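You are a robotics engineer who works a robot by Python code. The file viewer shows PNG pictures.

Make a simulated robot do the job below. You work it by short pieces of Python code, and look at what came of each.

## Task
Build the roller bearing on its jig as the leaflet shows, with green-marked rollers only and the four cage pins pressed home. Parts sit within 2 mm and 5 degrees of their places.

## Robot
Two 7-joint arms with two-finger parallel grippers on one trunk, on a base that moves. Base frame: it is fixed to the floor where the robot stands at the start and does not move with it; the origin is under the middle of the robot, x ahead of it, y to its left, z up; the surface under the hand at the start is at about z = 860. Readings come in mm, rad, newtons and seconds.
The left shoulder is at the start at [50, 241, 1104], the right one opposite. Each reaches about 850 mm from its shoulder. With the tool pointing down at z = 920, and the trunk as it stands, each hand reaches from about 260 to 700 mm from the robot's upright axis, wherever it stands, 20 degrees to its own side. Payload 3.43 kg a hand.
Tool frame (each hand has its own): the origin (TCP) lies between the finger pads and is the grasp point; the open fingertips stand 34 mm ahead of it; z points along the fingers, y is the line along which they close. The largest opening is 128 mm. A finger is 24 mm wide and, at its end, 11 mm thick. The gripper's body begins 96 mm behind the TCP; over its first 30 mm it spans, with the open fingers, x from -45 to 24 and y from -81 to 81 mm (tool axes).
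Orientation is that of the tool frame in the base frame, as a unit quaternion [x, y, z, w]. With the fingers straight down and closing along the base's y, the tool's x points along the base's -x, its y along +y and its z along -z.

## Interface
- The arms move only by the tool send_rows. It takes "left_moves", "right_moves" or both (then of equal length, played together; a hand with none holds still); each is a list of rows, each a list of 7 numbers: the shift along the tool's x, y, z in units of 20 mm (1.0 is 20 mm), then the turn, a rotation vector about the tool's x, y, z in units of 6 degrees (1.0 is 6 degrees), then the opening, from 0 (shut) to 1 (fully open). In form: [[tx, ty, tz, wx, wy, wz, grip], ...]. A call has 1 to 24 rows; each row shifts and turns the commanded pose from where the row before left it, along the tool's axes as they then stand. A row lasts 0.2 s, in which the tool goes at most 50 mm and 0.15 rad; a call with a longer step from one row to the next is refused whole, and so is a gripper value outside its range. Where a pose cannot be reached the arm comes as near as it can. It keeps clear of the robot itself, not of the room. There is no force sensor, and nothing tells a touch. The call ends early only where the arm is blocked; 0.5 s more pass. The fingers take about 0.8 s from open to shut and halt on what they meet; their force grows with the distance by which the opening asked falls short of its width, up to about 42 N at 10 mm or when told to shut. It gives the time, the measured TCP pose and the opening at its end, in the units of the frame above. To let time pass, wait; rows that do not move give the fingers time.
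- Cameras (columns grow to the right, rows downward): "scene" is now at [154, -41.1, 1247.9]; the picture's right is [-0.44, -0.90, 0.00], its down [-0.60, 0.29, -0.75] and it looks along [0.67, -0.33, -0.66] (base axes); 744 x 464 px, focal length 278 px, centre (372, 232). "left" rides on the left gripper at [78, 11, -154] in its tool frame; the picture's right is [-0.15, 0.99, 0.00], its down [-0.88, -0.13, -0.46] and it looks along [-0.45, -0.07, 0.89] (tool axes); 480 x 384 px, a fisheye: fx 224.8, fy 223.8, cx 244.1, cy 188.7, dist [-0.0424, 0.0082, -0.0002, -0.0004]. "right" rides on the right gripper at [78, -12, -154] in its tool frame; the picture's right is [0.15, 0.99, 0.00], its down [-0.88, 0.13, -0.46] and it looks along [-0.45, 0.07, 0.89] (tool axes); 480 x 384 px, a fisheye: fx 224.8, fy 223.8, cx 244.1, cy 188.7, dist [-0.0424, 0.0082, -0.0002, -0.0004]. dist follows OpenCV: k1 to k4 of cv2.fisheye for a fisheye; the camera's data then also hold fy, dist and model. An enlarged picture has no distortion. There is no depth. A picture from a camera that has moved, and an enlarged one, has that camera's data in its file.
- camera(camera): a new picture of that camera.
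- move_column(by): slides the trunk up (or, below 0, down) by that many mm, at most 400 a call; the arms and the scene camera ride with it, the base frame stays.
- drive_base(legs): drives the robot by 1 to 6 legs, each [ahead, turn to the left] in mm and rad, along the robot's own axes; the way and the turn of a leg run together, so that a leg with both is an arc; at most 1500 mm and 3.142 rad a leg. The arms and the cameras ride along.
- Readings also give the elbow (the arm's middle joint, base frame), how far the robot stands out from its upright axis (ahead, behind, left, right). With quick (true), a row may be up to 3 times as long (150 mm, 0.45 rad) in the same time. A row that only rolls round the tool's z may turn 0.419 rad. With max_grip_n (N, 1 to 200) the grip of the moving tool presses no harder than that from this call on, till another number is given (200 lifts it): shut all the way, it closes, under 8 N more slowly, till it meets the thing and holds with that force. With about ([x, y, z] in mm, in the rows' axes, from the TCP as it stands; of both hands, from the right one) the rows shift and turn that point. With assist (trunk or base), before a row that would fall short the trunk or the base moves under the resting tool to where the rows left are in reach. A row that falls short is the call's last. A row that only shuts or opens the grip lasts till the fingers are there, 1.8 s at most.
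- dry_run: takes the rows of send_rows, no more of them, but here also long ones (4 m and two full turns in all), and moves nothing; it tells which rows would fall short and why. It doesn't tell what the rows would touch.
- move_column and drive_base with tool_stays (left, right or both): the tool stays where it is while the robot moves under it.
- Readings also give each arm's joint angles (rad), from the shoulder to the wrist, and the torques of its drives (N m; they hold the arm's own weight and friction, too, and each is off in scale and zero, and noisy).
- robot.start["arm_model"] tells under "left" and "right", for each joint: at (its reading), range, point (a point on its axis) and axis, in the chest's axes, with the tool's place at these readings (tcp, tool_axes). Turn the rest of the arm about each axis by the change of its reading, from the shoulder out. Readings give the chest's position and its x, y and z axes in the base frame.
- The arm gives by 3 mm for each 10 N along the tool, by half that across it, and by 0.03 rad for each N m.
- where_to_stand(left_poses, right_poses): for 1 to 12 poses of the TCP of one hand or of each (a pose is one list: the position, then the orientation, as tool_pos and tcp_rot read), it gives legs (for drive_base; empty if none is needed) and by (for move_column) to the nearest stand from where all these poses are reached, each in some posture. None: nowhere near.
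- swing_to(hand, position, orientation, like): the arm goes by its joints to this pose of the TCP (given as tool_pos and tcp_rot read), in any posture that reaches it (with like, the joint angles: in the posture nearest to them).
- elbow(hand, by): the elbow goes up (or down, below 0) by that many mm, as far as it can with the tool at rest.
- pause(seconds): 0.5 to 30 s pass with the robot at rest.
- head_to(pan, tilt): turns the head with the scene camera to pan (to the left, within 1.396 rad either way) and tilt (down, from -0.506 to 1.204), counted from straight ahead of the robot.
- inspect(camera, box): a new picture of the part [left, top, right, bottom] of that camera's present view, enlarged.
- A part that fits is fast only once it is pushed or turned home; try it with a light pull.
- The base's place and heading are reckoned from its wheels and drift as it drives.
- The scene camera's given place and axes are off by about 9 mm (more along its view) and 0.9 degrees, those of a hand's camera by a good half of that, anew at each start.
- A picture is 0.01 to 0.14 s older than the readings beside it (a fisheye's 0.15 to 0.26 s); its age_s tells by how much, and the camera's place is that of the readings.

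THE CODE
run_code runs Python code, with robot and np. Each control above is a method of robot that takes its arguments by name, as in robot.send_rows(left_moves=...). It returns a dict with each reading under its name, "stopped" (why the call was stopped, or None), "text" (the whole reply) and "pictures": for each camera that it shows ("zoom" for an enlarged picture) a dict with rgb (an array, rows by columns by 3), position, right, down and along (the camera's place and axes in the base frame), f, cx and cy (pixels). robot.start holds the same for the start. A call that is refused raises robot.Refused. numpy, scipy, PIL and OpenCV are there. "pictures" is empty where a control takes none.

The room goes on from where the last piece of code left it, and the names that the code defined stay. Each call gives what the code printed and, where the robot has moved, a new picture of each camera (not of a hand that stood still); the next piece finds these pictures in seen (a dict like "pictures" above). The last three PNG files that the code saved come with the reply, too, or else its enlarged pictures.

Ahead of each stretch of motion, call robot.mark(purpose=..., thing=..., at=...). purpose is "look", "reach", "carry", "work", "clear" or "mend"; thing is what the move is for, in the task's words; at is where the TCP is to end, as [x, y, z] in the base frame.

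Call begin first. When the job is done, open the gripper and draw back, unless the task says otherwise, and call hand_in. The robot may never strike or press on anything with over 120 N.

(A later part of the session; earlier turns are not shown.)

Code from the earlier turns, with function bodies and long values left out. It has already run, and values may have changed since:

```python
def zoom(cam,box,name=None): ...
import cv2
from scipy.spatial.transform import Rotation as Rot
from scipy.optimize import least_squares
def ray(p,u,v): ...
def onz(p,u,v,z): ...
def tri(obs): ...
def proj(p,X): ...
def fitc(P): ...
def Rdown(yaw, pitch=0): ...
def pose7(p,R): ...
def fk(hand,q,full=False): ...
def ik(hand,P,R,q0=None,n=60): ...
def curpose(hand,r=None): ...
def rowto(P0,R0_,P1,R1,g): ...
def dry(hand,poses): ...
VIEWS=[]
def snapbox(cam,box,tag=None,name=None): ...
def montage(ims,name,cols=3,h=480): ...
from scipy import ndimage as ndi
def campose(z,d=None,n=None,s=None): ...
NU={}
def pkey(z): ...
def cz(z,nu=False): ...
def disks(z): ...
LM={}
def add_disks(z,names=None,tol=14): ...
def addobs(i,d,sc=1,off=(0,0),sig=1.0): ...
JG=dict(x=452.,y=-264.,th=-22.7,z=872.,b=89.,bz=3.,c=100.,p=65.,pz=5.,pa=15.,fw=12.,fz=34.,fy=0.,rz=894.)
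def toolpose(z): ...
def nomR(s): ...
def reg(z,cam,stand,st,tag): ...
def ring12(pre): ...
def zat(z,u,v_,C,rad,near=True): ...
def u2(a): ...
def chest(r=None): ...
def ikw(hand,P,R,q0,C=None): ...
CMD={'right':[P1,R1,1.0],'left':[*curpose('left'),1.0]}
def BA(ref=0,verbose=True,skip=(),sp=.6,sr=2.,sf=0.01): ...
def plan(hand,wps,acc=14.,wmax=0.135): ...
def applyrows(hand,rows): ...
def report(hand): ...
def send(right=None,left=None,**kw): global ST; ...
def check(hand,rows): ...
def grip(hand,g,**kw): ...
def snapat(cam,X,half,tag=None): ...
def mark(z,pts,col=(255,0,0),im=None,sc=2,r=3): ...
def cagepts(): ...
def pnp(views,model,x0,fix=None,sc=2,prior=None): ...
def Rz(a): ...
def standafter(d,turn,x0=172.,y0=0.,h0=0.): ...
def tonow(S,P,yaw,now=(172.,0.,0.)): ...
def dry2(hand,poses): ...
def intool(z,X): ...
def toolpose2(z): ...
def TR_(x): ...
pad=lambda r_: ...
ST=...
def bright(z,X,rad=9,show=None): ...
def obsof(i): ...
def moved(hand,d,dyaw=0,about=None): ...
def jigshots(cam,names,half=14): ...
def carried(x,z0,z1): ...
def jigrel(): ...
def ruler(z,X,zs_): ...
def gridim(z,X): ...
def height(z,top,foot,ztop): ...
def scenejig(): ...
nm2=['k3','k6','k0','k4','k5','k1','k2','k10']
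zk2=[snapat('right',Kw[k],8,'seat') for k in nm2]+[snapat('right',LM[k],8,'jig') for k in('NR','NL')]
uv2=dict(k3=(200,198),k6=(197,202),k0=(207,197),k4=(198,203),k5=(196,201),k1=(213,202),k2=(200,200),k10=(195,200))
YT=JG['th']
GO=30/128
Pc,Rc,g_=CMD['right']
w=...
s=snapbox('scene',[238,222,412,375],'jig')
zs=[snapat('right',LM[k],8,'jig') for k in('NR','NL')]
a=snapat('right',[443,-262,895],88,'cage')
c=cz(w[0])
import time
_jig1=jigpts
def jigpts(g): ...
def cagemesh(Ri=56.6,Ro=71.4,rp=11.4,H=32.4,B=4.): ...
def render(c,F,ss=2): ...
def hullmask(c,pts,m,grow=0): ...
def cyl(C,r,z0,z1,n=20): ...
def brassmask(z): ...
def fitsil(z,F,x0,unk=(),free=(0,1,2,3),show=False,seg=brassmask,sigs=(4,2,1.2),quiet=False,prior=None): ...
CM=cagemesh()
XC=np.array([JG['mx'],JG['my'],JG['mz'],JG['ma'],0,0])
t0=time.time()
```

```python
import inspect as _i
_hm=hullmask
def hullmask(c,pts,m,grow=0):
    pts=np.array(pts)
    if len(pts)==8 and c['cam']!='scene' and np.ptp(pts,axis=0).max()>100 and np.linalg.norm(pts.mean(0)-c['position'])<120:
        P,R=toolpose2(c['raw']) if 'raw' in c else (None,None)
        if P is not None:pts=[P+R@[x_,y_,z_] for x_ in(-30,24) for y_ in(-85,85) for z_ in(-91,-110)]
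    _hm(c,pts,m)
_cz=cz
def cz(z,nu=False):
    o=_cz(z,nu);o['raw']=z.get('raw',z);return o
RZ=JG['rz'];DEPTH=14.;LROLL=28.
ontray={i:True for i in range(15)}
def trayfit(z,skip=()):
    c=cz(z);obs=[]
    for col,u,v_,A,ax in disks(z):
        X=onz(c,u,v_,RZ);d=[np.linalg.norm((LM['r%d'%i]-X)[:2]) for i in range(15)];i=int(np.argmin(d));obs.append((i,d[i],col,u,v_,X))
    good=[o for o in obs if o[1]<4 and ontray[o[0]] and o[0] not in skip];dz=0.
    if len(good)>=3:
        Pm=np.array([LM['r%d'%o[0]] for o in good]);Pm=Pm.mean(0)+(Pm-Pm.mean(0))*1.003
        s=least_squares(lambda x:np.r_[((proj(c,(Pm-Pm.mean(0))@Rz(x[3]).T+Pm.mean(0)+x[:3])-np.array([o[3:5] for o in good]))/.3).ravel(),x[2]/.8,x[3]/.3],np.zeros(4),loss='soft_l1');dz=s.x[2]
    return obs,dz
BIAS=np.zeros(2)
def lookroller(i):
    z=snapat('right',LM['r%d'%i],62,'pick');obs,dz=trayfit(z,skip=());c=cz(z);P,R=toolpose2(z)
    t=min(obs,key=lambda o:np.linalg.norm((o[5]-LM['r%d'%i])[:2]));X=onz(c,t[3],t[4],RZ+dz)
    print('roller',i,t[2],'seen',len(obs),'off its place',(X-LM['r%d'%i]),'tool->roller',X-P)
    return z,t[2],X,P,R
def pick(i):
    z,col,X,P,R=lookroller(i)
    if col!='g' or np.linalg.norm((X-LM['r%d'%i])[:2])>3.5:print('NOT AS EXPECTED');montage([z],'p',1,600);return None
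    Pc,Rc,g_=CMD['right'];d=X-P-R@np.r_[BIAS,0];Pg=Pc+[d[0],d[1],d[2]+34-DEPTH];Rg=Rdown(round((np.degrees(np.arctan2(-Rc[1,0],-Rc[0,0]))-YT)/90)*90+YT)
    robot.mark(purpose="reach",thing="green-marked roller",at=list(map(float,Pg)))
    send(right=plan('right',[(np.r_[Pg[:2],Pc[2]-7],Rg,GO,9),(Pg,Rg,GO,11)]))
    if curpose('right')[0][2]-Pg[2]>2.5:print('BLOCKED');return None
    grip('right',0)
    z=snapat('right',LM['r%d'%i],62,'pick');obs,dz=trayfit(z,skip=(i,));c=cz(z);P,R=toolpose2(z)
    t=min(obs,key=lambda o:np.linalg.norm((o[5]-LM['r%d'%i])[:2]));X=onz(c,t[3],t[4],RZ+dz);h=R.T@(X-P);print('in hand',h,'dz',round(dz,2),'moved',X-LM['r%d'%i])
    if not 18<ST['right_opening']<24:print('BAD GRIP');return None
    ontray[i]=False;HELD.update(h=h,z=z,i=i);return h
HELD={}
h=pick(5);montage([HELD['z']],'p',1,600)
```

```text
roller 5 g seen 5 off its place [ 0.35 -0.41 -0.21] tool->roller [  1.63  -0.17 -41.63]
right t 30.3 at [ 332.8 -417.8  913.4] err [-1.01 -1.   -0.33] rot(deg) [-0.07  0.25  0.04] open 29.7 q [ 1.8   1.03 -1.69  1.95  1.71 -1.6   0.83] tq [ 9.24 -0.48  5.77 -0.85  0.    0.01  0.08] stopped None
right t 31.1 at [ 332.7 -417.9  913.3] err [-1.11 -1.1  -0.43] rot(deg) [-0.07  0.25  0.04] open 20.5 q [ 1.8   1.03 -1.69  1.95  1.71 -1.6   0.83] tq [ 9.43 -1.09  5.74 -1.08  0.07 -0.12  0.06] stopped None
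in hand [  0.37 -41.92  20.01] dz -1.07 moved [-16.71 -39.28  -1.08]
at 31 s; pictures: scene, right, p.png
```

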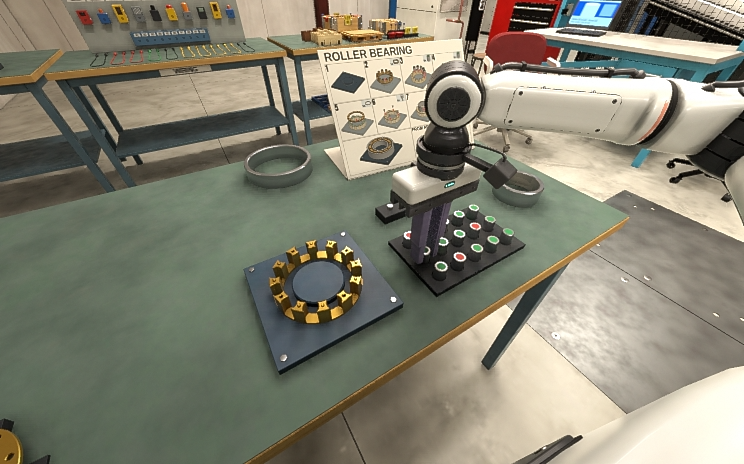

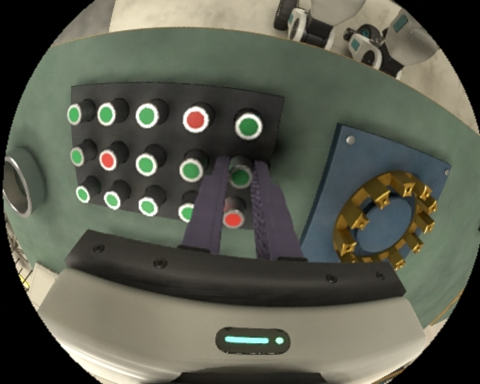

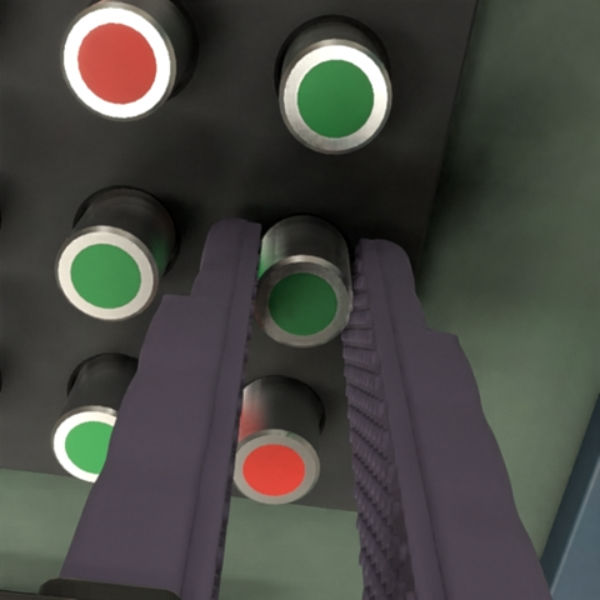

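```python
def disks(z):
    im=ndi.gaussian_filter(z['rgb'].astype(float),(.8,.8,0));r,g,b=im[...,0],im[...,1],im[...,2];out=[]
    for col,sc in(('g',(g-np.maximum(r,b))/(g+1)),('r',(r-np.maximum(g,b))/(r+1)*0.7)):
        m=(sc>0.23)&(im.max(2)>30);lab,n=ndi.label(ndi.binary_opening(m,iterations=3))
        for i,sl in enumerate(ndi.find_objects(lab)):
            mm=ndi.binary_fill_holes(lab[sl]==i+1);ys,xs=np.nonzero(mm);ys=ys+sl[0].start;xs=xs+sl[1].start
            if len(xs)<80 or len(xs)>60000 or xs.min()<2 or ys.min()<2 or xs.max()>im.shape[1]-3 or ys.max()>im.shape[0]-3:continue
            C=np.cov(xs,ys);fill=len(xs)/(4*np.pi*np.sqrt(max(np.linalg.det(C),1e-6)))
            if fill<0.99:continue
            out.append((col,xs.mean()+.5,ys.mean()+.5,len(xs),2*np.sqrt(np.linalg.eigvalsh(C)[::-1])))
    return out
z=HELD['z'];obs,dz=trayfit(z,skip=(5,));P,R=toolpose2(z);t=min(obs,key=lambda o:np.linalg.norm((o[5]-LM['r5'])[:2]));X=onz(cz(z),t[3],t[4],RZ+dz);HELD['h']=R.T@(X-P);print(HELD['h'],dz)
def pang(k):return XC[3]-195+30*k
def ppos(k,x=None):
    x=XC if x is None else x;return x[:2]+64*u2(x[3]-195+30*k)
def pyaw(k):return XC[3]-105+30*(k%6)-(180 if k%6>=4 else 0)
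placed=[]
def carry(k,gap=6.):
    Pc,Rc,g_=CMD['right'];h=HELD['h'];Rt=Rdown(pyaw(k));Pt=np.r_[ppos(k),XC[2]+gap+LROLL]-Rt@h
    robot.mark(purpose="carry",thing="green-marked roller",at=list(map(float,Pt-[0,0,gap+LROLL])))
    zt=Pt[2]+13
    rows=plan('right',[(Pc+[0,0,36],Rc,0,18,0.1),(np.r_[Pc[:2],zt],Rc,0,26,20),(np.r_[Pt[:2],zt],Rt,0,36,12),(Pt,Rt,0,10)])
    print(len(rows),'rows');return send(right=rows)
def lookpocket(k,show=True):
    z=snapat('right',np.r_[ppos(k)*.8+XC[:2]*.2,XC[2]+8],68,'place');c=cz(z);P,R=toolpose2(z);h=HELD['h'];Xh=P+R@h
    ds=[(np.linalg.norm(proj(c,Xh)[0]-[u,v_]),u,v_) for col,u,v_,A,ax in disks(z) if col=='g'];e,u,v_=min(ds) if ds else (99,0,0)
    if e>12:print('ROLLER NOT WHERE EXPECTED',e);montage([z],'p',1,700);return None
    X=onz(c,u,v_,Xh[2])
    unk=[cyl(X,12.3,X[2]+1,X[2]-LROLL-1)]+[cyl(ppos(j),12.5,XC[2]+1,XC[2]-29) for j in placed]
    x=fitsil(z,CM,XC,unk,show=show,prior=[5,5,1.5,.5,1,1]);d=np.r_[ppos(k,x),x[2]]-X
    print('pocket',k,'in hand shift',R.T@(X-Xh),'roller top->pocket top',d)
    return z,d,X,x
print([round(pyaw(k)) for k in range(12)],[round(pang(k)) for k in range(12)])
carry(0);z,d,X,x=lookpocket(0)
s=snapat('scene',X-[0,0,20],40,'roller');montage([z['ov'],mark(s,[X+np.r_[11*u2(130),-l] for l in(0,24,26,28,30,32)],r=2)],'p',2,800)
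```

```text
[ 0.34  0.36 19.87] -1.0767057208068098
[-23, 7, 37, 67, -83, -53, -23, 7, 37, 67, -83, -53] [-113, -83, -53, -23, 7, 37, 67, 97, 127, 157, 187, 217]
9 rows
right t 33.3 at [ 417.9 -321.1  961.5] err [-0.42  0.5   0.96] rot(deg) [-0.07  0.25 -0.2 ] open 20.5 q [ 1.86  0.63 -1.64  1.75  1.82 -1.63  1.03] tq [11.58  0.07  6.13 -1.95  0.05 -0.05  0.03] stopped None
sil [ 443.82 -262.52  905.21   82.13    0.      0.  ] n 5246 rms 0.245
pocket 0 in hand shift [-0.02  0.23 -0.  ] roller top->pocket top [  1.3    0.3  -35.49]
at 33 s; pictures: scene, right
```

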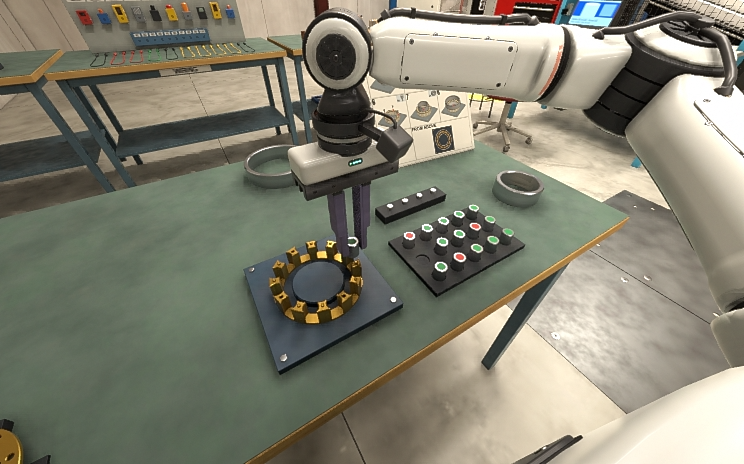

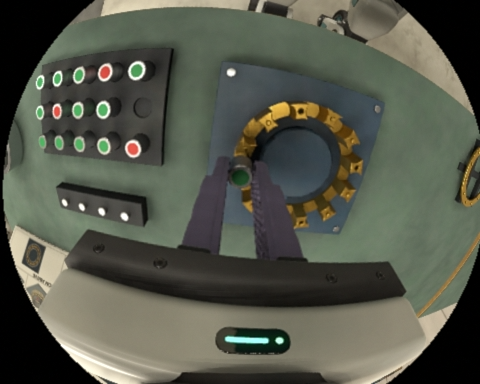

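View /workdir/runs/start0/p.png

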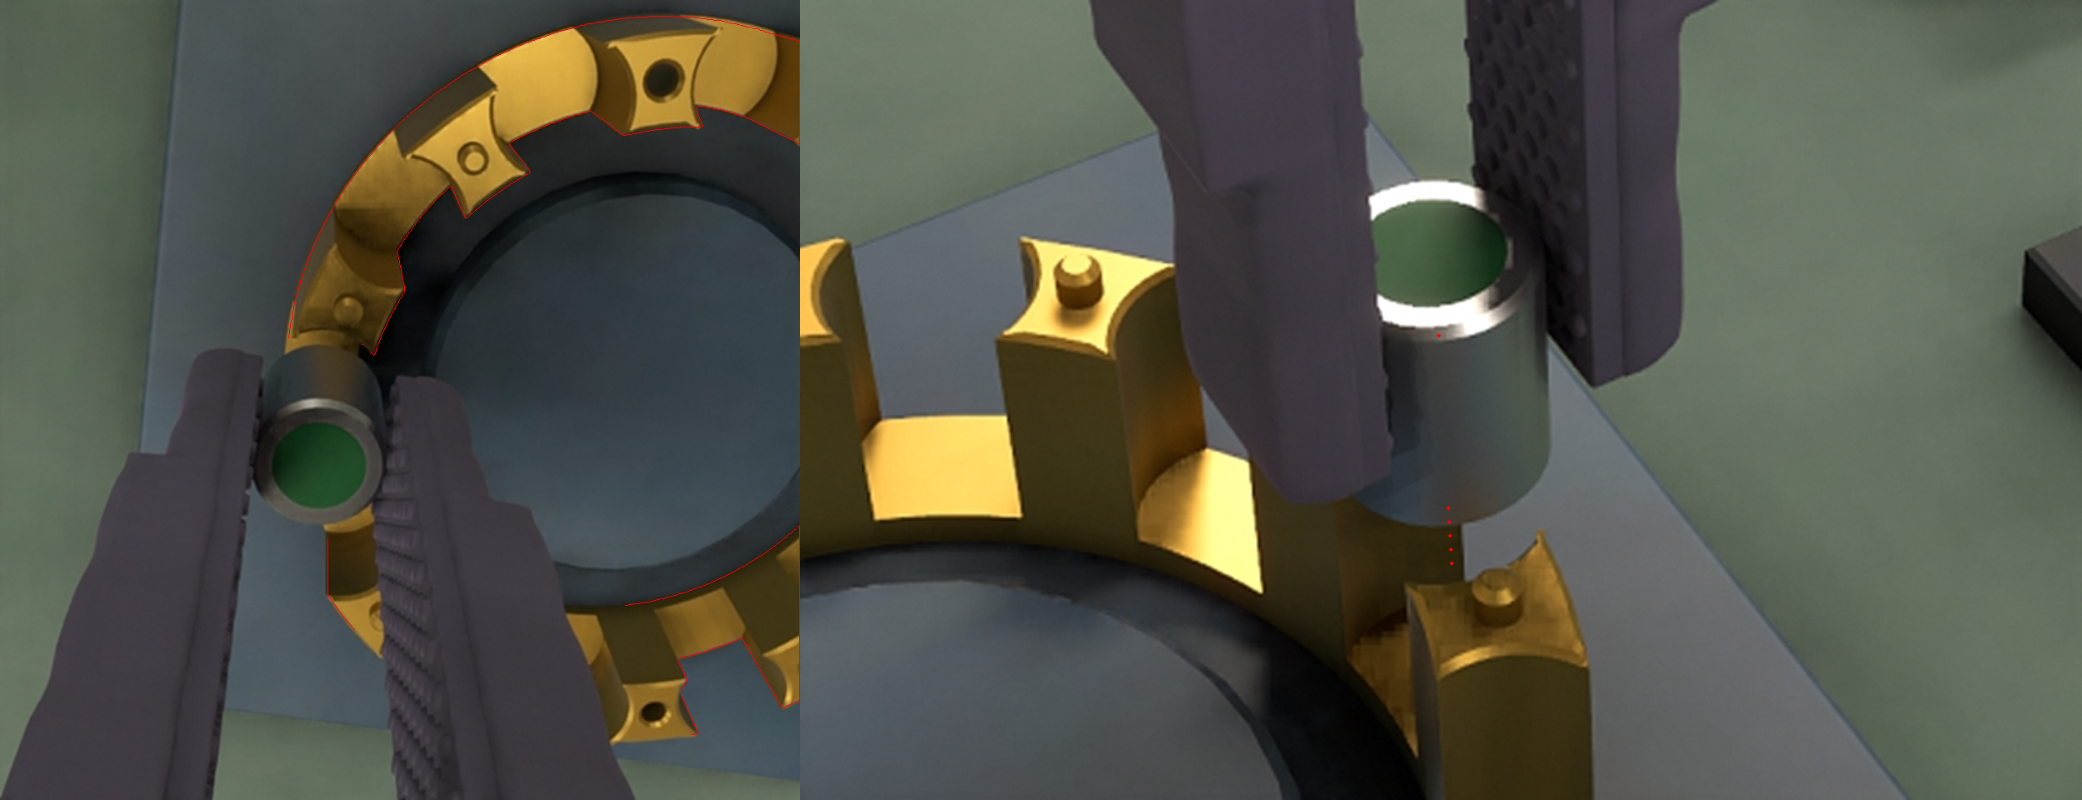

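```python
def lookpocket(k,show=True):
    h=HELD['h'];Pc,Rc,_=CMD['right'];z1=snapat('right',Pc+Rc@h,22,'held');P,R=toolpose2(z1);Xh=P+R@h;c=cz(z1)
    ds=[(np.linalg.norm((onz(c,u,v_,Xh[2])-Xh)),u,v_) for col,u,v_,A,ax in disks(z1) if col=='g'];e,u,v_=min(ds) if ds else (99,0,0)
    if e>2.5:print('ROLLER NOT WHERE EXPECTED',e);montage([z1],'p',1,600);return None
    X=onz(c,u,v_,Xh[2]);z=snapat('right',np.r_[XC[:2],XC[2]-8],82,'place')
    unk=[cyl(X,12.3,X[2]+1,X[2]-LROLL-1)]+[cyl(ppos(j),12.5,XC[2]+1,XC[2]-29) for j in placed]
    x=fitsil(z,CM,XC,unk,show=show,prior=[5,5,1.5,.5,1,1]);d=np.r_[ppos(k,x),x[2]]-X
    print('pocket',k,'in hand shift',R.T@(X-Xh),'roller top->pocket top',d)
    return z,d,X,x
z,d,X,x=lookpocket(0);montage([z['ov']],'p',1,800)
```

```text
sil [ 443.73 -262.46  905.23   82.16    0.      0.  ] n 8362 rms 0.177
pocket 0 in hand shift [-0.03  0.02 -0.  ] roller top->pocket top [  1.3    0.54 -35.47]
at 33 s; pictures: p.png
```

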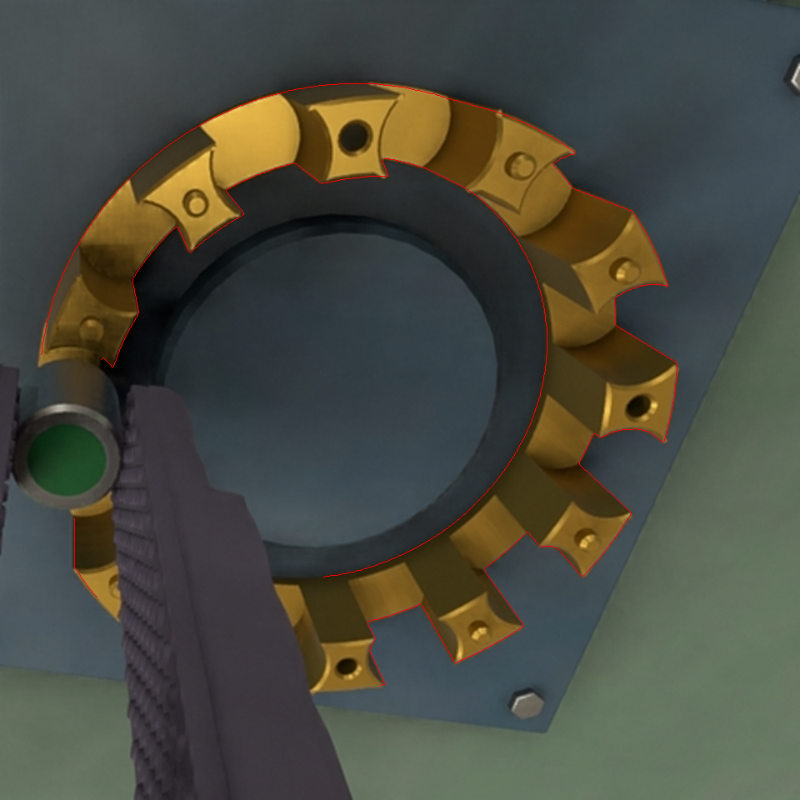

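```python
def insert(k,d):
    Pc,Rc,_=CMD['right'];z0=curpose('right')[0][2];P1=Pc+[d[0],d[1],d[2]+.2]
    robot.mark(purpose="carry",thing="green-marked roller",at=list(map(float,P1)))
    send(right=plan('right',[(np.r_[P1[:2],Pc[2]-4],Rc,0,4),(np.r_[P1[:2],Pc[2]-13],Rc,0,6),(P1,Rc,0,10)],acc=8))
    short=curpose('right')[0][2]-(z0+d[2]+.2);print('short by',round(short,1));return short<3
ok=insert(0,d)
z,d,X,x=lookpocket(0);s=snapat('scene',X-[0,0,10],40,'roller');montage([z['ov'],s],'p',2,600)
```

```text
right t 34.8 at [ 418.8 -321.2  925.4] err [-0.82 -0.14  0.13] rot(deg) [-0.09  0.14 -0.2 ] open 20.5 q [ 1.8   0.63 -1.67  1.77  1.75 -1.57  1.05] tq [11.56 -0.78  5.91 -2.47 -0.52  0.51  0.04] stopped None
short by -0.8
sil [ 444.08 -261.22  903.78   82.21    0.      0.  ] n 8135 rms 0.168
pocket 0 in hand shift [-0.03  0.13 -0.  ] roller top->pocket top [ 0.02  0.01 -2.62]
at 35 s; pictures: scene, right, p.png
```

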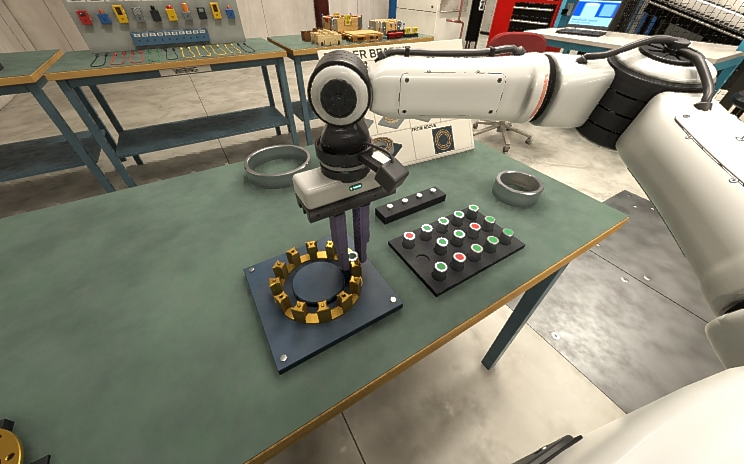

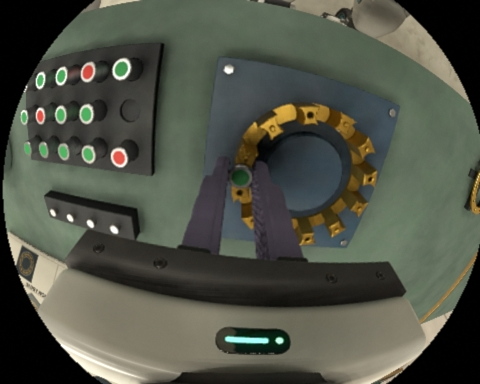

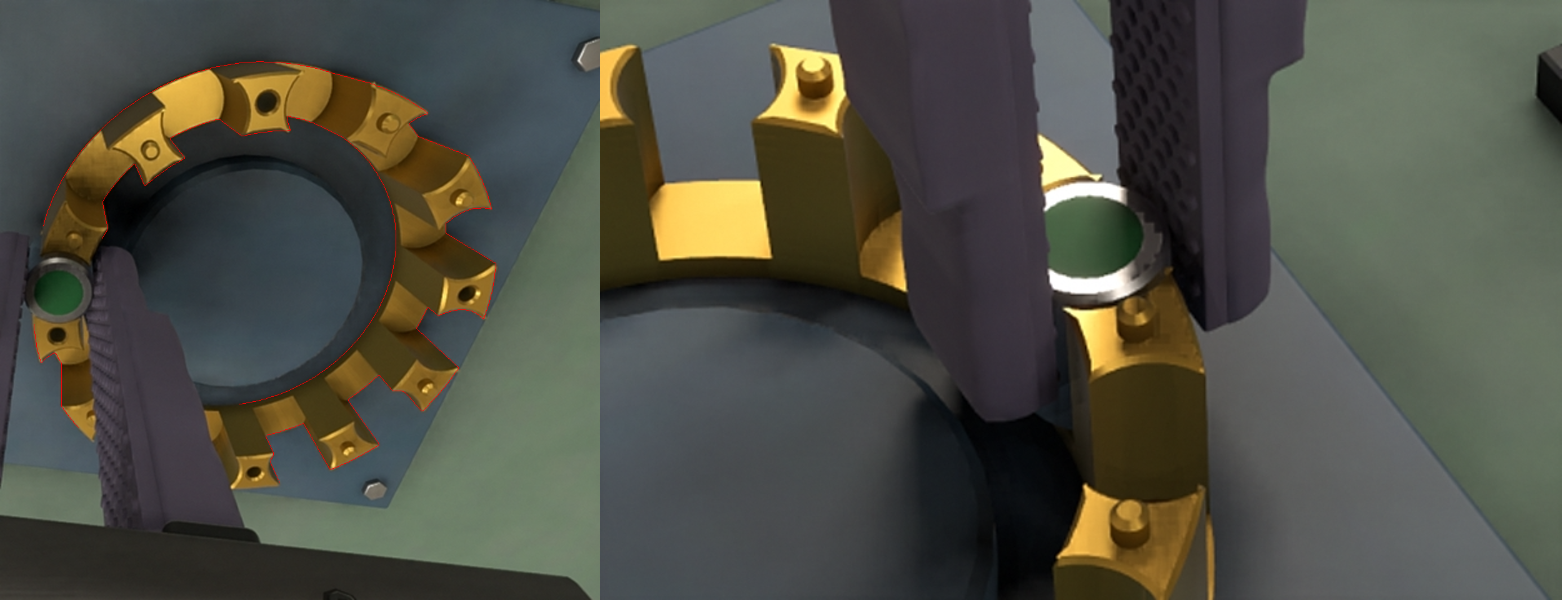

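```python
print(ST['clock'],z['age_s'],z['position'],ST['pictures']['right']['position'])
ST=robot.pause(seconds=0.5);report('right')
z,d,X,x=lookpocket(0);print(z['position'],z['age_s']);s=snapat('scene',X-[0,0,10],40,'roller');montage([z['ov'],s],'p',2,600)
```

```text
Traceback (most recent call last):
  File "code60", line 1, in <module>
    print(ST['clock'],z['age_s'],z['position'],ST['pictures']['right']['position'])
                                               ~~~~~~~~~~~~~~^^^^^^^^^
KeyError: 'right'
at 35 s; pictures: none, as the robot has not moved
```

```python
print(ST['clock'],z['age_s'],z['position'],list(ST['pictures']))
ST=robot.pause(seconds=0.5);report('right')
z,d,X,x=lookpocket(0);print(z['position'],z['age_s']);s=snapat('scene',X-[0,0,10],40,'roller');montage([z['ov'],s],'p',2,600)
```

```text
34.8 0.168 [ 343.5 -300.5 1080.9] []
right t 35.3 at [ 418.9 -321.2  925.4] err [-0.72 -0.14  0.13] rot(deg) [-0.07  0.25 -0.34] open 20.5 q [ 1.8   0.63 -1.67  1.77  1.76 -1.57  1.04] tq [11.76 -0.35  6.16 -2.12 -0.62  0.61  0.05] stopped None
sil [ 444.11 -261.3   906.95   82.15    0.      0.  ] n 8221 rms 0.163
pocket 0 in hand shift [-0.03  0.08 -0.  ] roller top->pocket top [0.01 0.06 0.55]
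[ 343.7 -300.6 1081. ] 0.177
at 35 s; pictures: scene, p.png
```

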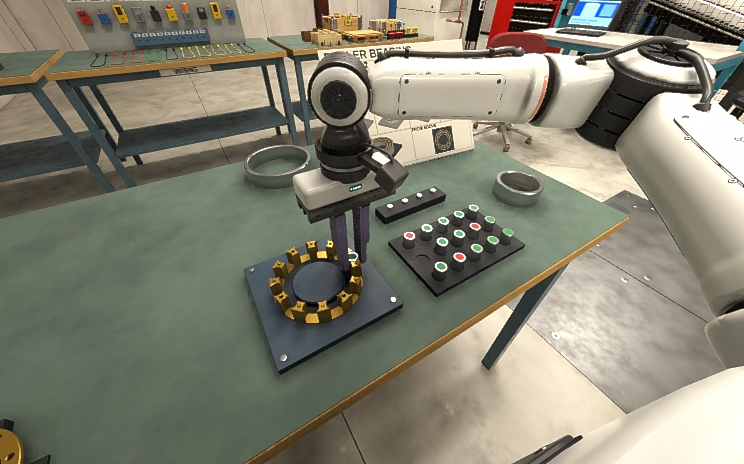

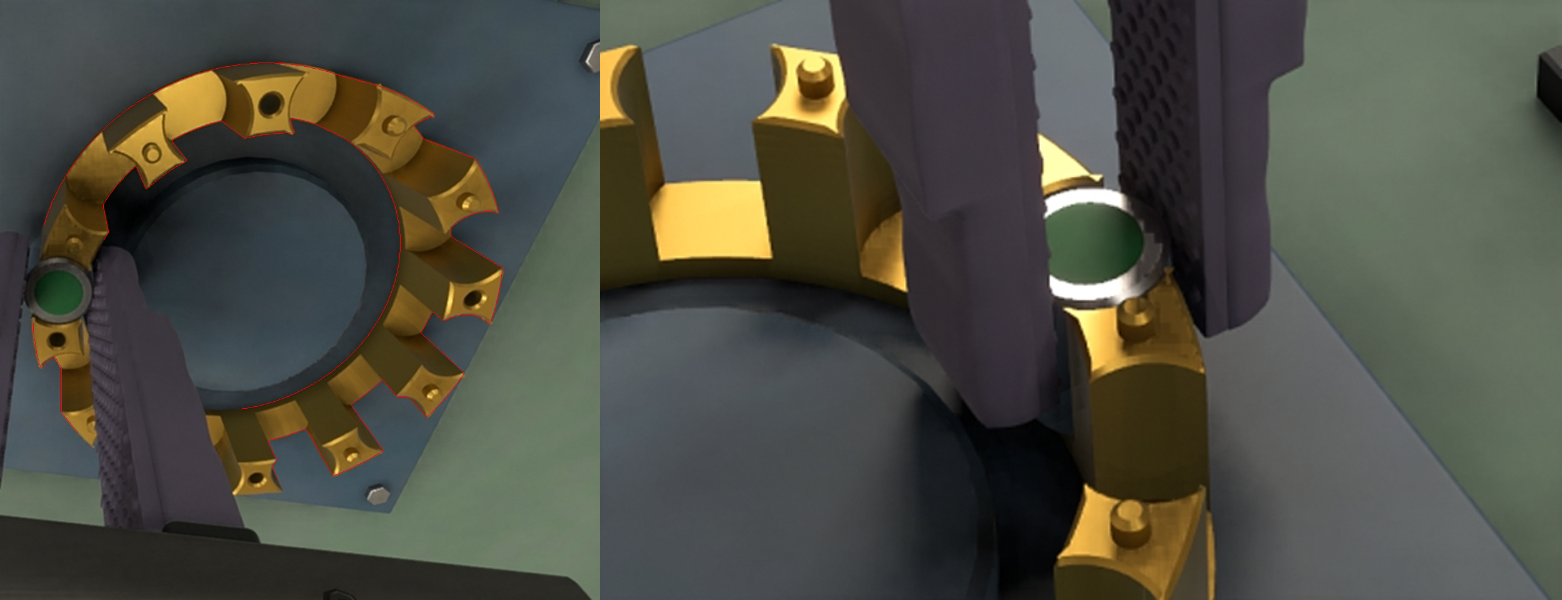

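```python
def still(rows,n=2):return rows+[[0,0,0,0,0,0,rows[-1][6]]]*n
ORDER=[5,10,1,6,12,2,7,13,3,9,14,4]
def pickyaw(k):return YT+(90 if k%6 in(2,3) else 0)
def release_and_go(k):
    """open on the seated roller k-1, then go over the tray roller for pocket k"""
    Pc,Rc,_=CMD['right'];robot.mark(purpose="clear",thing="green-marked roller",at=list(map(float,Pc+[0,0,40])))
    grip('right',GO);placed.append(k-1)
    i=ORDER[k];Rt=Rdown(pickyaw(k));Ph=np.r_[LM['r%d'%i][:2],RZ+34+9]
    robot.mark(purpose="reach",thing="green-marked roller",at=list(map(float,Ph)))
    rows=plan('right',[(Pc+[0,0,20],Rc,GO,18,.1),(np.r_[Pc[:2],962],Rc,GO,24,15),(np.r_[Ph[:2],956],Rt,GO,38,16),(Ph,Rt,GO,14)])
    return send(right=still(rows))
def carry(k,gap=6.):
    Pc,Rc,g_=CMD['right'];h=HELD['h'];Rt=Rdown(pyaw(k));Pt=np.r_[ppos(k),XC[2]+gap+LROLL]-Rt@h
    robot.mark(purpose="carry",thing="green-marked roller",at=list(map(float,Pt-[0,0,gap+LROLL])))
    zt=Pt[2]+13
    rows=plan('right',[(Pc+[0,0,36],Rc,0,18,0.1),(np.r_[Pc[:2],zt],Rc,0,26,20),(np.r_[Pt[:2],zt],Rt,0,36,12),(Pt,Rt,0,10)])
    return send(right=still(rows))
def insert(k,d):
    Pc,Rc,_=CMD['right'];z0=curpose('right')[0][2];P1=Pc+[d[0],d[1],d[2]-.3]
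    robot.mark(purpose="carry",thing="green-marked roller",at=list(map(float,P1)))
    send(right=plan('right',[(np.r_[P1[:2],Pc[2]-4],Rc,0,4),(np.r_[P1[:2],Pc[2]-13],Rc,0,6),(P1,Rc,0,10)],acc=8))
    short=curpose('right')[0][2]-(z0+d[2]-.3);print('short by',round(short,1));return short<3
SETTLED=[]
def calshots():
    """extra views for calibration; only call when settled"""
    for X,hf in((LM['r6'],70),(LM['r8'],70)):
        z=snapat('right',X,hf,'tray')
        if add_disks(z,names=['r%d'%i for i in range(15) if ontray[i] and i!=HELD.get('cur')],tol=4):SETTLED.append(z['id'])
calshots()
c0=ST['clock'];release_and_go(1);print(ST['clock']-c0)
z,col,X,P,R=lookroller(10);calshots()
s=snapat('scene',np.r_[XC[:2],900],100,'jig');montage([z,s],'p',2,500)
```

```text
right t 36.0 at [ 420.5 -321.2  924.7] err [ 0.88 -0.14 -0.57] rot(deg) [-0.07  0.25 -0.2 ] open 29.6 q [ 1.79  0.63 -1.67  1.77  1.75 -1.57  1.04] tq [11.97  0.42  6.13 -1.07  0.01 -0.01  0.09] stopped None
right t 38.3 at [ 292.2 -399.5  936.4] err [-0.32 -0.07  0.16] rot(deg) [-0.07  0.25  0.04] open 29.6 q [ 1.88  1.12 -1.67  2.11  1.78 -1.66  0.9 ] tq [ 8.64 -2.06  5.41 -1.85  0.07 -0.16  0.09] stopped None
3.0
roller 10 g seen 2 off its place [-0.48  0.39 -0.01] tool->roller [ -0.24  -0.11 -42.06]
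at 38 s; pictures: scene, right, p.png
```

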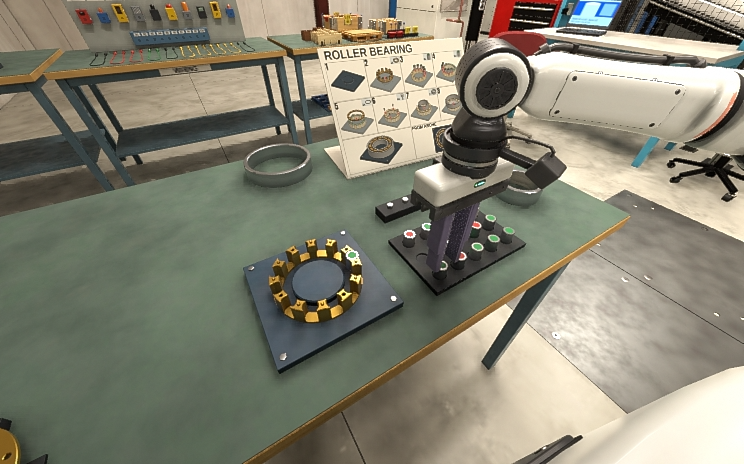

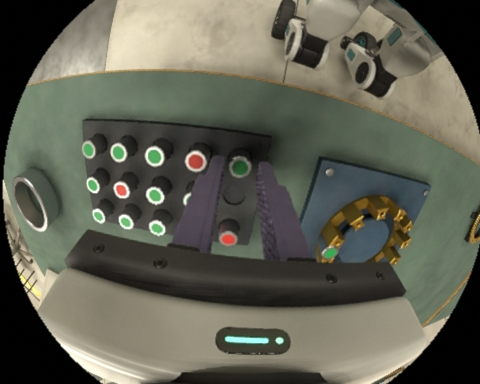

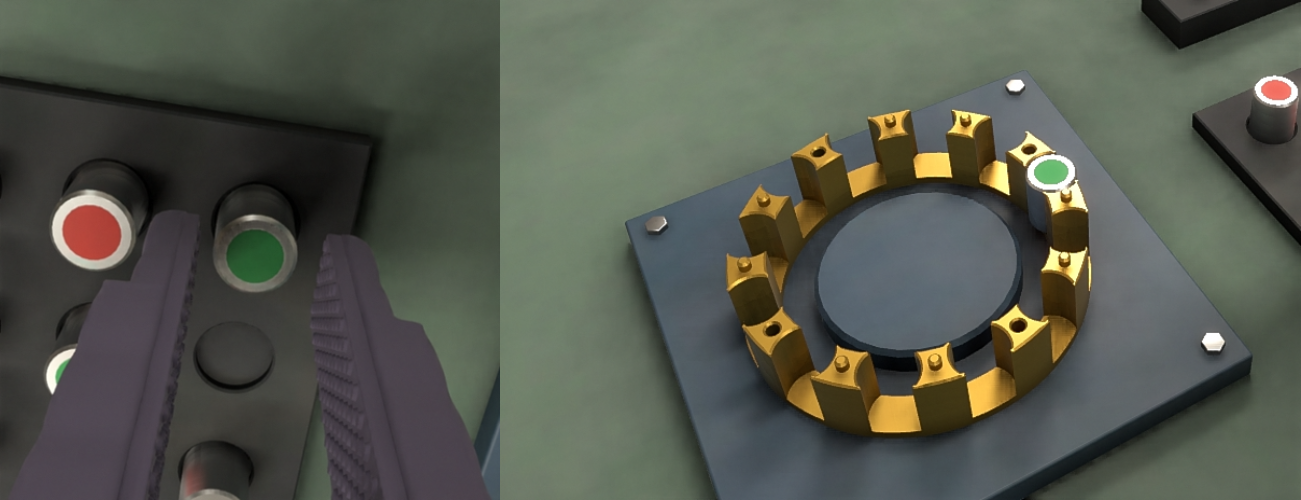

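```python
def traydz(skip=()):
    on=[i for i in range(15) if ontray[i] and i not in skip];Pm=np.array([LM['r%d'%i] for i in on]);C=(Pm.max(0)+Pm.min(0))/2
    z=snapat('right',C,min(95,np.linalg.norm(Pm-C,axis=1).max()+12),'tray');obs,dz=trayfit(z,skip)
    n=add_disks(z,names=['r%d'%i for i in on],tol=4)
    if n:SETTLED.append(z['id'])
    return dz,n
def rollerpos(i,dz):
    z=snapat('right',LM['r%d'%i],30,'pick');c=cz(z);P,R=toolpose2(z)
    ds=[(np.linalg.norm((onz(c,u,v_,RZ+dz)-LM['r%d'%i])[:2]),col,onz(c,u,v_,RZ+dz)) for col,u,v_,A,ax in disks(z)]
    if not ds:return z,None,None,P,R
    e,col,X=min(ds,key=lambda t:t[0]);return z,col,X,P,R
def pick(i):
    dz,n=traydz();z,col,X,P,R=rollerpos(i,dz)
    if col!='g' or np.linalg.norm((X-LM['r%d'%i])[:2])>3.5:print('NOT AS EXPECTED',col,X);montage([z],'p',1,600);return None
    print('roller',i,col,'off its place',X-LM['r%d'%i],'tool->roller',X-P,'n',n)
    Pc,Rc,g_=CMD['right'];d=X-P-R@np.r_[BIAS,0];Pg=Pc+[d[0],d[1],d[2]+34-DEPTH];Rg=Rc
    robot.mark(purpose="reach",thing="green-marked roller",at=list(map(float,Pg)))
    send(right=plan('right',[(np.r_[Pg[:2],Pc[2]-7],Rg,GO,9),(Pg,Rg,GO,11)]))
    if curpose('right')[0][2]-Pg[2]>2.5:print('BLOCKED');return None
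    grip('right',0)
    dz,n=traydz((i,));z,col,X,P,R=rollerpos(i,dz)
    if col!='g' or not 19<ST['right_opening']<23:print('BAD GRIP');montage([z],'p',1,600);return None
    h=R.T@(X-P);print('in hand',h,'dz',round(dz,2),'n',n,'moved',X-LM['r%d'%i])
    ontray[i]=False;HELD.update(h=h,z=z,i=i);return h
def cycle(k):
    if pick(ORDER[k]) is None:return False
    if not carry(k):return False
    o=lookpocket(k)
    if o is None:return False
    z,d,X,x=o;HELD['o']=o
    if np.linalg.norm(d[:2])>3 or abs(d[2]+34)>3 or z['silrms']>.26:print('CHECK');montage([z['ov']],'p',1,700);return False
    ok=insert(k,d);montage([z['ov']],'p',1,480);return ok
BIAS=np.array([0,.35])
ok=cycle(1);print(ok)
```

```text
roller 10 g off its place [-0.48  0.31 -0.24] tool->roller [ -0.24  -0.19 -42.29] n 11
right t 39.4 at [ 292.  -400.4  914.1] err [-0.15 -0.46  0.15] rot(deg) [-0.07  0.25 -0.09] open 29.6 q [ 1.83  1.13 -1.7   2.13  1.72 -1.61  0.9 ] tq [ 8.22 -0.82  5.54 -0.99 -0.02  0.    0.04] stopped None
right t 40.1 at [ 291.9 -400.4  914. ] err [-0.25 -0.46  0.05] rot(deg) [-0.07  0.25 -0.09] open 20.7 q [ 1.83  1.13 -1.7   2.13  1.72 -1.61  0.9 ] tq [ 8.19 -1.71  5.72 -1.25  0.04 -0.09  0.06] stopped None
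in hand [ 0.24  0.35 20.19] dz -0.36 n 10 moved [-0.41 -0.89 -0.37]
right t 42.6 at [ 450.8 -326.2  959.3] err [-0.43 -0.15 -1.57] rot(deg) [-0.11 -0.12  0.2 ] open 20.7 q [ 1.83  0.55 -1.62  1.59  1.79 -1.65  0.44] tq [13.04  0.55  6.27 -1.86  0.11 -0.17  0.05] stopped None
sil [ 443.77 -261.18  907.21   82.01    0.      0.  ] n 7700 rms 0.169
pocket 1 in hand shift [-0.01  0.03 -0.  ] roller top->pocket top [ -0.74   1.29 -32.51]
right t 44.1 at [ 450.6 -325.6  927.7] err [ 0.11 -0.83 -0.36] rot(deg) [-0.11 -0.01  0.09] open 20.7 q [ 1.78  0.55 -1.66  1.63  1.75 -1.59  0.46] tq [12.51  0.16  6.25 -1.11  0.15  0.04  0.07] stopped None
short by 1.2
True
at 44 s; pictures: scene, right, p.png
```

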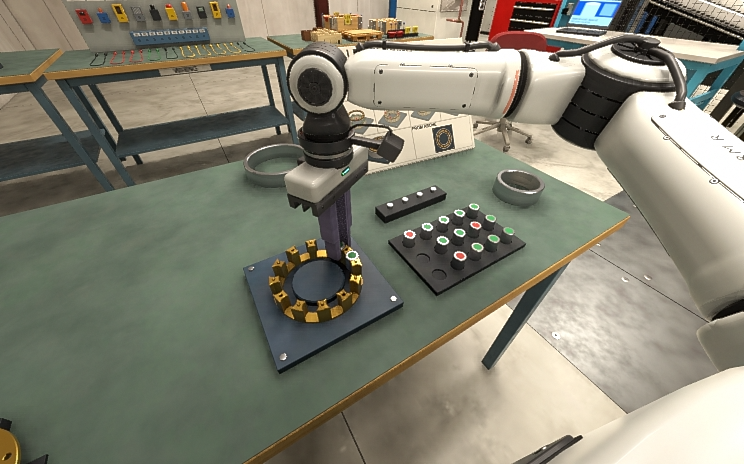

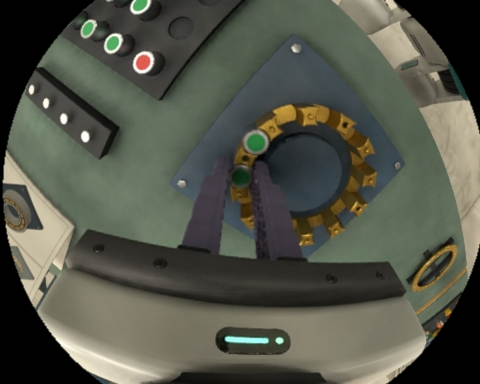

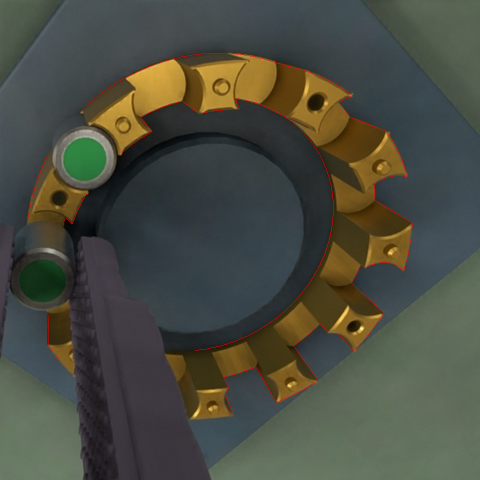

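```python
XS=[np.array([444.11,-261.3,906.95,82.15,0,0]),HELD['o'][3]];XC=np.mean(XS,0)
def insert(k,d):
    Pc,Rc,_=CMD['right'];z0=curpose('right')[0][2];P1=np.r_[Pc[:2]+d[:2],(z0+Pc[2])/2+d[2]-.3]
    robot.mark(purpose="carry",thing="green-marked roller",at=list(map(float,P1)))
    send(right=plan('right',[(np.r_[P1[:2],Pc[2]-3.5],Rc,0,4),(np.r_[P1[:2],Pc[2]-13],Rc,0,6),(P1,Rc,0,10)],acc=8))
    short=curpose('right')[0][2]-(z0+d[2]-.3);print('short by',round(short,1));return short<3
def nextroller(k):
    global XC
    if not release_and_go(k):return False
    ok=cycle(k)
    if ok:XS.append(HELD['o'][3]);XC=np.mean(XS[-5:],0)
    print('roller',k+1,'ok' if ok else 'NOT OK');return ok
ok=nextroller(2)
```

```text
right t 44.9 at [ 450.5 -325.6  927.6] err [ 0.01 -0.83 -0.46] rot(deg) [-0.11 -0.01  0.09] open 29.9 q [ 1.78  0.55 -1.66  1.63  1.75 -1.59  0.46] tq [13.09  0.18  6.26 -1.48  0.02 -0.07  0.05] stopped None
right t 47.8 at [ 354.4 -473.   935.9] err [-2.19 -0.45 -0.34] rot(deg) [ 0.06 -0.1  -0.35] open 29.9 q [ 1.75  1.01 -1.59  1.73  1.69 -1.68 -0.93] tq [10.96 -1.38  6.12 -0.86  0.   -0.1   0.11] stopped None
roller 1 g off its place [-1.26 -1.13 -1.55] tool->roller [  0.67  -0.87 -43.3 ] n 13
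right t 48.9 at [ 357.  -472.4  913.9] err [-0.58  1.16  0.96] rot(deg) [-0.   -0.   -0.35] open 29.9 q [ 1.71  1.01 -1.6   1.74  1.66 -1.64 -0.92] tq [10.54 -0.09  6.16 -0.43 -0.01  0.02  0.06] stopped None
right t 49.4 at [ 356.9 -472.3  913.8] err [-0.68  1.26  0.86] rot(deg) [ 0.06 -0.1  -0.35] open 20.8 q [ 1.71  1.01 -1.6   1.74  1.66 -1.64 -0.92] tq [10.66 -0.84  6.32 -0.8   0.01 -0.07  0.05] stopped None
in hand [ 0.87  0.5  19.7 ] dz -0.36 n 12 moved [-0.95 -0.41 -0.36]
right t 52.1 at [ 482.8 -312.   958.8] err [-0.73  0.17 -1.98] rot(deg) [0.   0.   0.01] open 20.8 q [ 1.78  0.43 -1.59  1.46  1.75 -1.67 -0.1 ] tq [14.1   0.88  6.12 -1.32  0.06 -0.12  0.03] stopped None
sil [ 441.44 -261.68  906.07   82.08    0.      0.  ] n 7035 rms 0.153
pocket 2 in hand shift [ 0.04 -0.08 -0.  ] roller top->pocket top [ -1.44  -1.38 -32.93]
right t 53.6 at [ 481.8 -313.5  926.2] err [-0.29  0.05 -0.37] rot(deg) [ 0.04 -0.11  0.01] open 20.8 q [ 1.75  0.45 -1.64  1.49  1.74 -1.59 -0.1 ] tq [13.4   1.27  5.74 -1.43 -0.09 -0.45  0.09] stopped None
short by 0.6
roller 3 ok
at 54 s; pictures: scene, right, p.png
```

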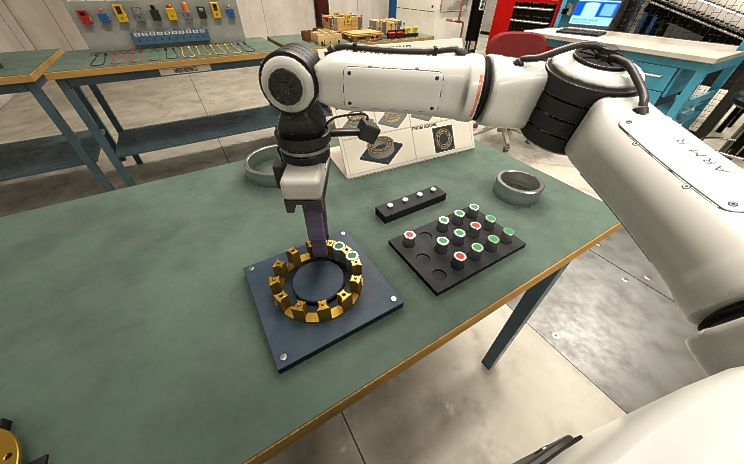

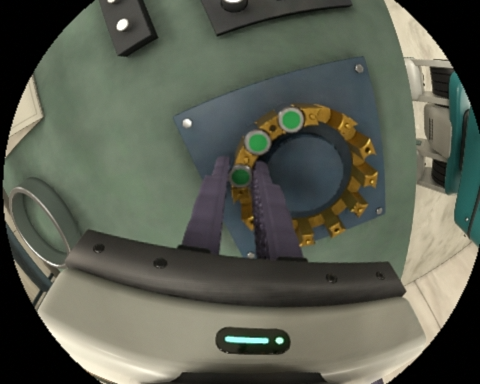

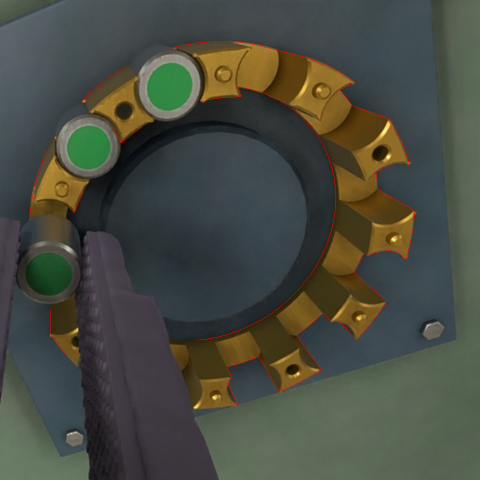

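```python
ok=nextroller(3)
if ok: ok=nextroller(4)
```

```text
right t 54.4 at [ 481.7 -313.8  926.1] err [-0.39 -0.25 -0.47] rot(deg) [ 0.04 -0.11  0.01] open 29.6 q [ 1.75  0.45 -1.64  1.49  1.73 -1.59 -0.1 ] tq [13.1   0.52  5.94 -1.44  0.01 -0.06  0.  ] stopped None
right t 56.9 at [ 315.4 -455.6  932.8] err [-0.89 -0.37 -3.44] rot(deg) [ 0.25  0.03 -0.03] open 29.6 q [ 1.76  1.12 -1.58  1.91  1.7  -1.69 -0.86] tq [ 9.28 -0.57  6.15 -1.27 -0.01 -0.12  0.03] stopped None
roller 6 g off its place [-1.33 -1.47 -0.59] tool->roller [ -0.77  -1.21 -41.12] n 11
right t 57.9 at [ 315.8 -456.   914.3] err [-0.05  0.58 -0.82] rot(deg) [ 0.16 -0.03 -0.19] open 29.6 q [ 1.72  1.13 -1.6   1.92  1.67 -1.65 -0.86] tq [ 8.68 -0.4   5.75 -0.78 -0.05  0.01  0.05] stopped None
right t 58.6 at [ 315.7 -456.   914.2] err [-0.15  0.58 -0.92] rot(deg) [ 0.16 -0.03 -0.19] open 20.6 q [ 1.72  1.13 -1.6   1.92  1.67 -1.65 -0.86] tq [ 9.17 -0.59  6.08 -0.54 -0.06  0.06  0.09] stopped None
in hand [-0.54  0.48 21.1 ] dz 0.62 n 10 moved [-0.95 -0.91  0.6 ]
right t 61.7 at [ 502.8 -287.5  960.5] err [ 0.52 -0.5  -1.35] rot(deg) [ 0.16 -0.03 -0.49] open 20.6 q [ 1.77  0.34 -1.57  1.38  1.75 -1.67 -0.6 ] tq [14.07  1.13  6.04 -1.36  0.04 -0.05  0.05] stopped None
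sil [ 442.47 -263.    905.45   82.05    0.      0.  ] n 6114 rms 0.153
pocket 3 in hand shift [ 0.03 -0.    0.  ] roller top->pocket top [ -1.25  -0.89 -33.42]
right t 63.3 at [ 500.6 -288.5  927.4] err [-0.43 -0.62 -0.05] rot(deg) [ 0.16 -0.03 -0.49] open 20.6 q [ 1.73  0.35 -1.61  1.41  1.71 -1.61 -0.59] tq [13.56  0.31  5.79 -1.47  0.06 -0.2   0.01] stopped None
short by 0.6
roller 4 ok
right t 64.1 at [ 501.8 -289.1  926.5] err [ 0.77 -1.22 -0.95] rot(deg) [ 0.16 -0.03  0.08] open 29.6 q [ 1.72  0.35 -1.61  1.42  1.71 -1.61 -0.6 ] tq [13.65  0.7   6.05 -1.21  0.02 -0.06  0.06] stopped None
right t 67.8 at [ 259.4 -476.9  936.9] err [-0.02 -0.53  0.66] rot(deg) [-0.2   0.16 -0.09] open 29.6 q [ 1.86  1.32 -1.67  2.02  1.71 -1.71  0.63] tq [ 7.62 -2.64  5.53 -1.19  0.02 -0.1   0.04] stopped None
roller 12 g off its place [-0.86 -1.12  0.54] tool->roller [  0.23  -0.75 -42.67] n 8
right t 68.9 at [ 259.9 -475.7  914.1] err [0.39 1.75 0.54] rot(deg) [-0.22  0.05 -0.09] open 29.6 q [ 1.81  1.32 -1.69  2.03  1.67 -1.65  0.62] tq [ 6.81 -1.89  5.73 -1.39 -0.08  0.02  0.01] stopped None
right t 69.6 at [ 260.1 -476.   913.9] err [0.59 1.45 0.34] rot(deg) [-0.25 -0.07 -0.09] open 20.6 q [ 1.81  1.32 -1.69  2.03  1.67 -1.65  0.62] tq [ 7.27 -1.6   5.68 -0.91 -0.08 -0.1   0.07] stopped None
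in hand [ 0.75  0.38 20.44] dz -0.06 n 7 moved [-1.02 -1.04 -0.06]
right t 73.2 at [ 506.7 -253.9  961.1] err [0.52 0.8  0.24] rot(deg) [ 0.09 -0.08 -0.1 ] open 20.6 q [ 1.88  0.27 -1.71  1.38  1.87 -1.57  2.05] tq [13.49  1.65  5.98 -1.97  0.02  0.02  0.05] stopped None
sil [ 442.21 -263.12  905.49   82.      0.      0.  ] n 7237 rms 0.201
pocket 4 in hand shift [-0.07  0.   -0.  ] roller top->pocket top [ -0.24  -0.89 -34.15]
right t 74.8 at [ 506.1 -255.6  926.3] err [ 0.16 -0.01 -0.23] rot(deg) [ 0.09 -0.08 -0.1 ] open 20.6 q [ 1.82  0.28 -1.73  1.41  1.82 -1.52  2.07] tq [13.26  1.22  5.68 -1.91  0.01  0.01  0.07] stopped None
short by -0.4
roller 5 ok
at 75 s; pictures: scene, right, p.png
```

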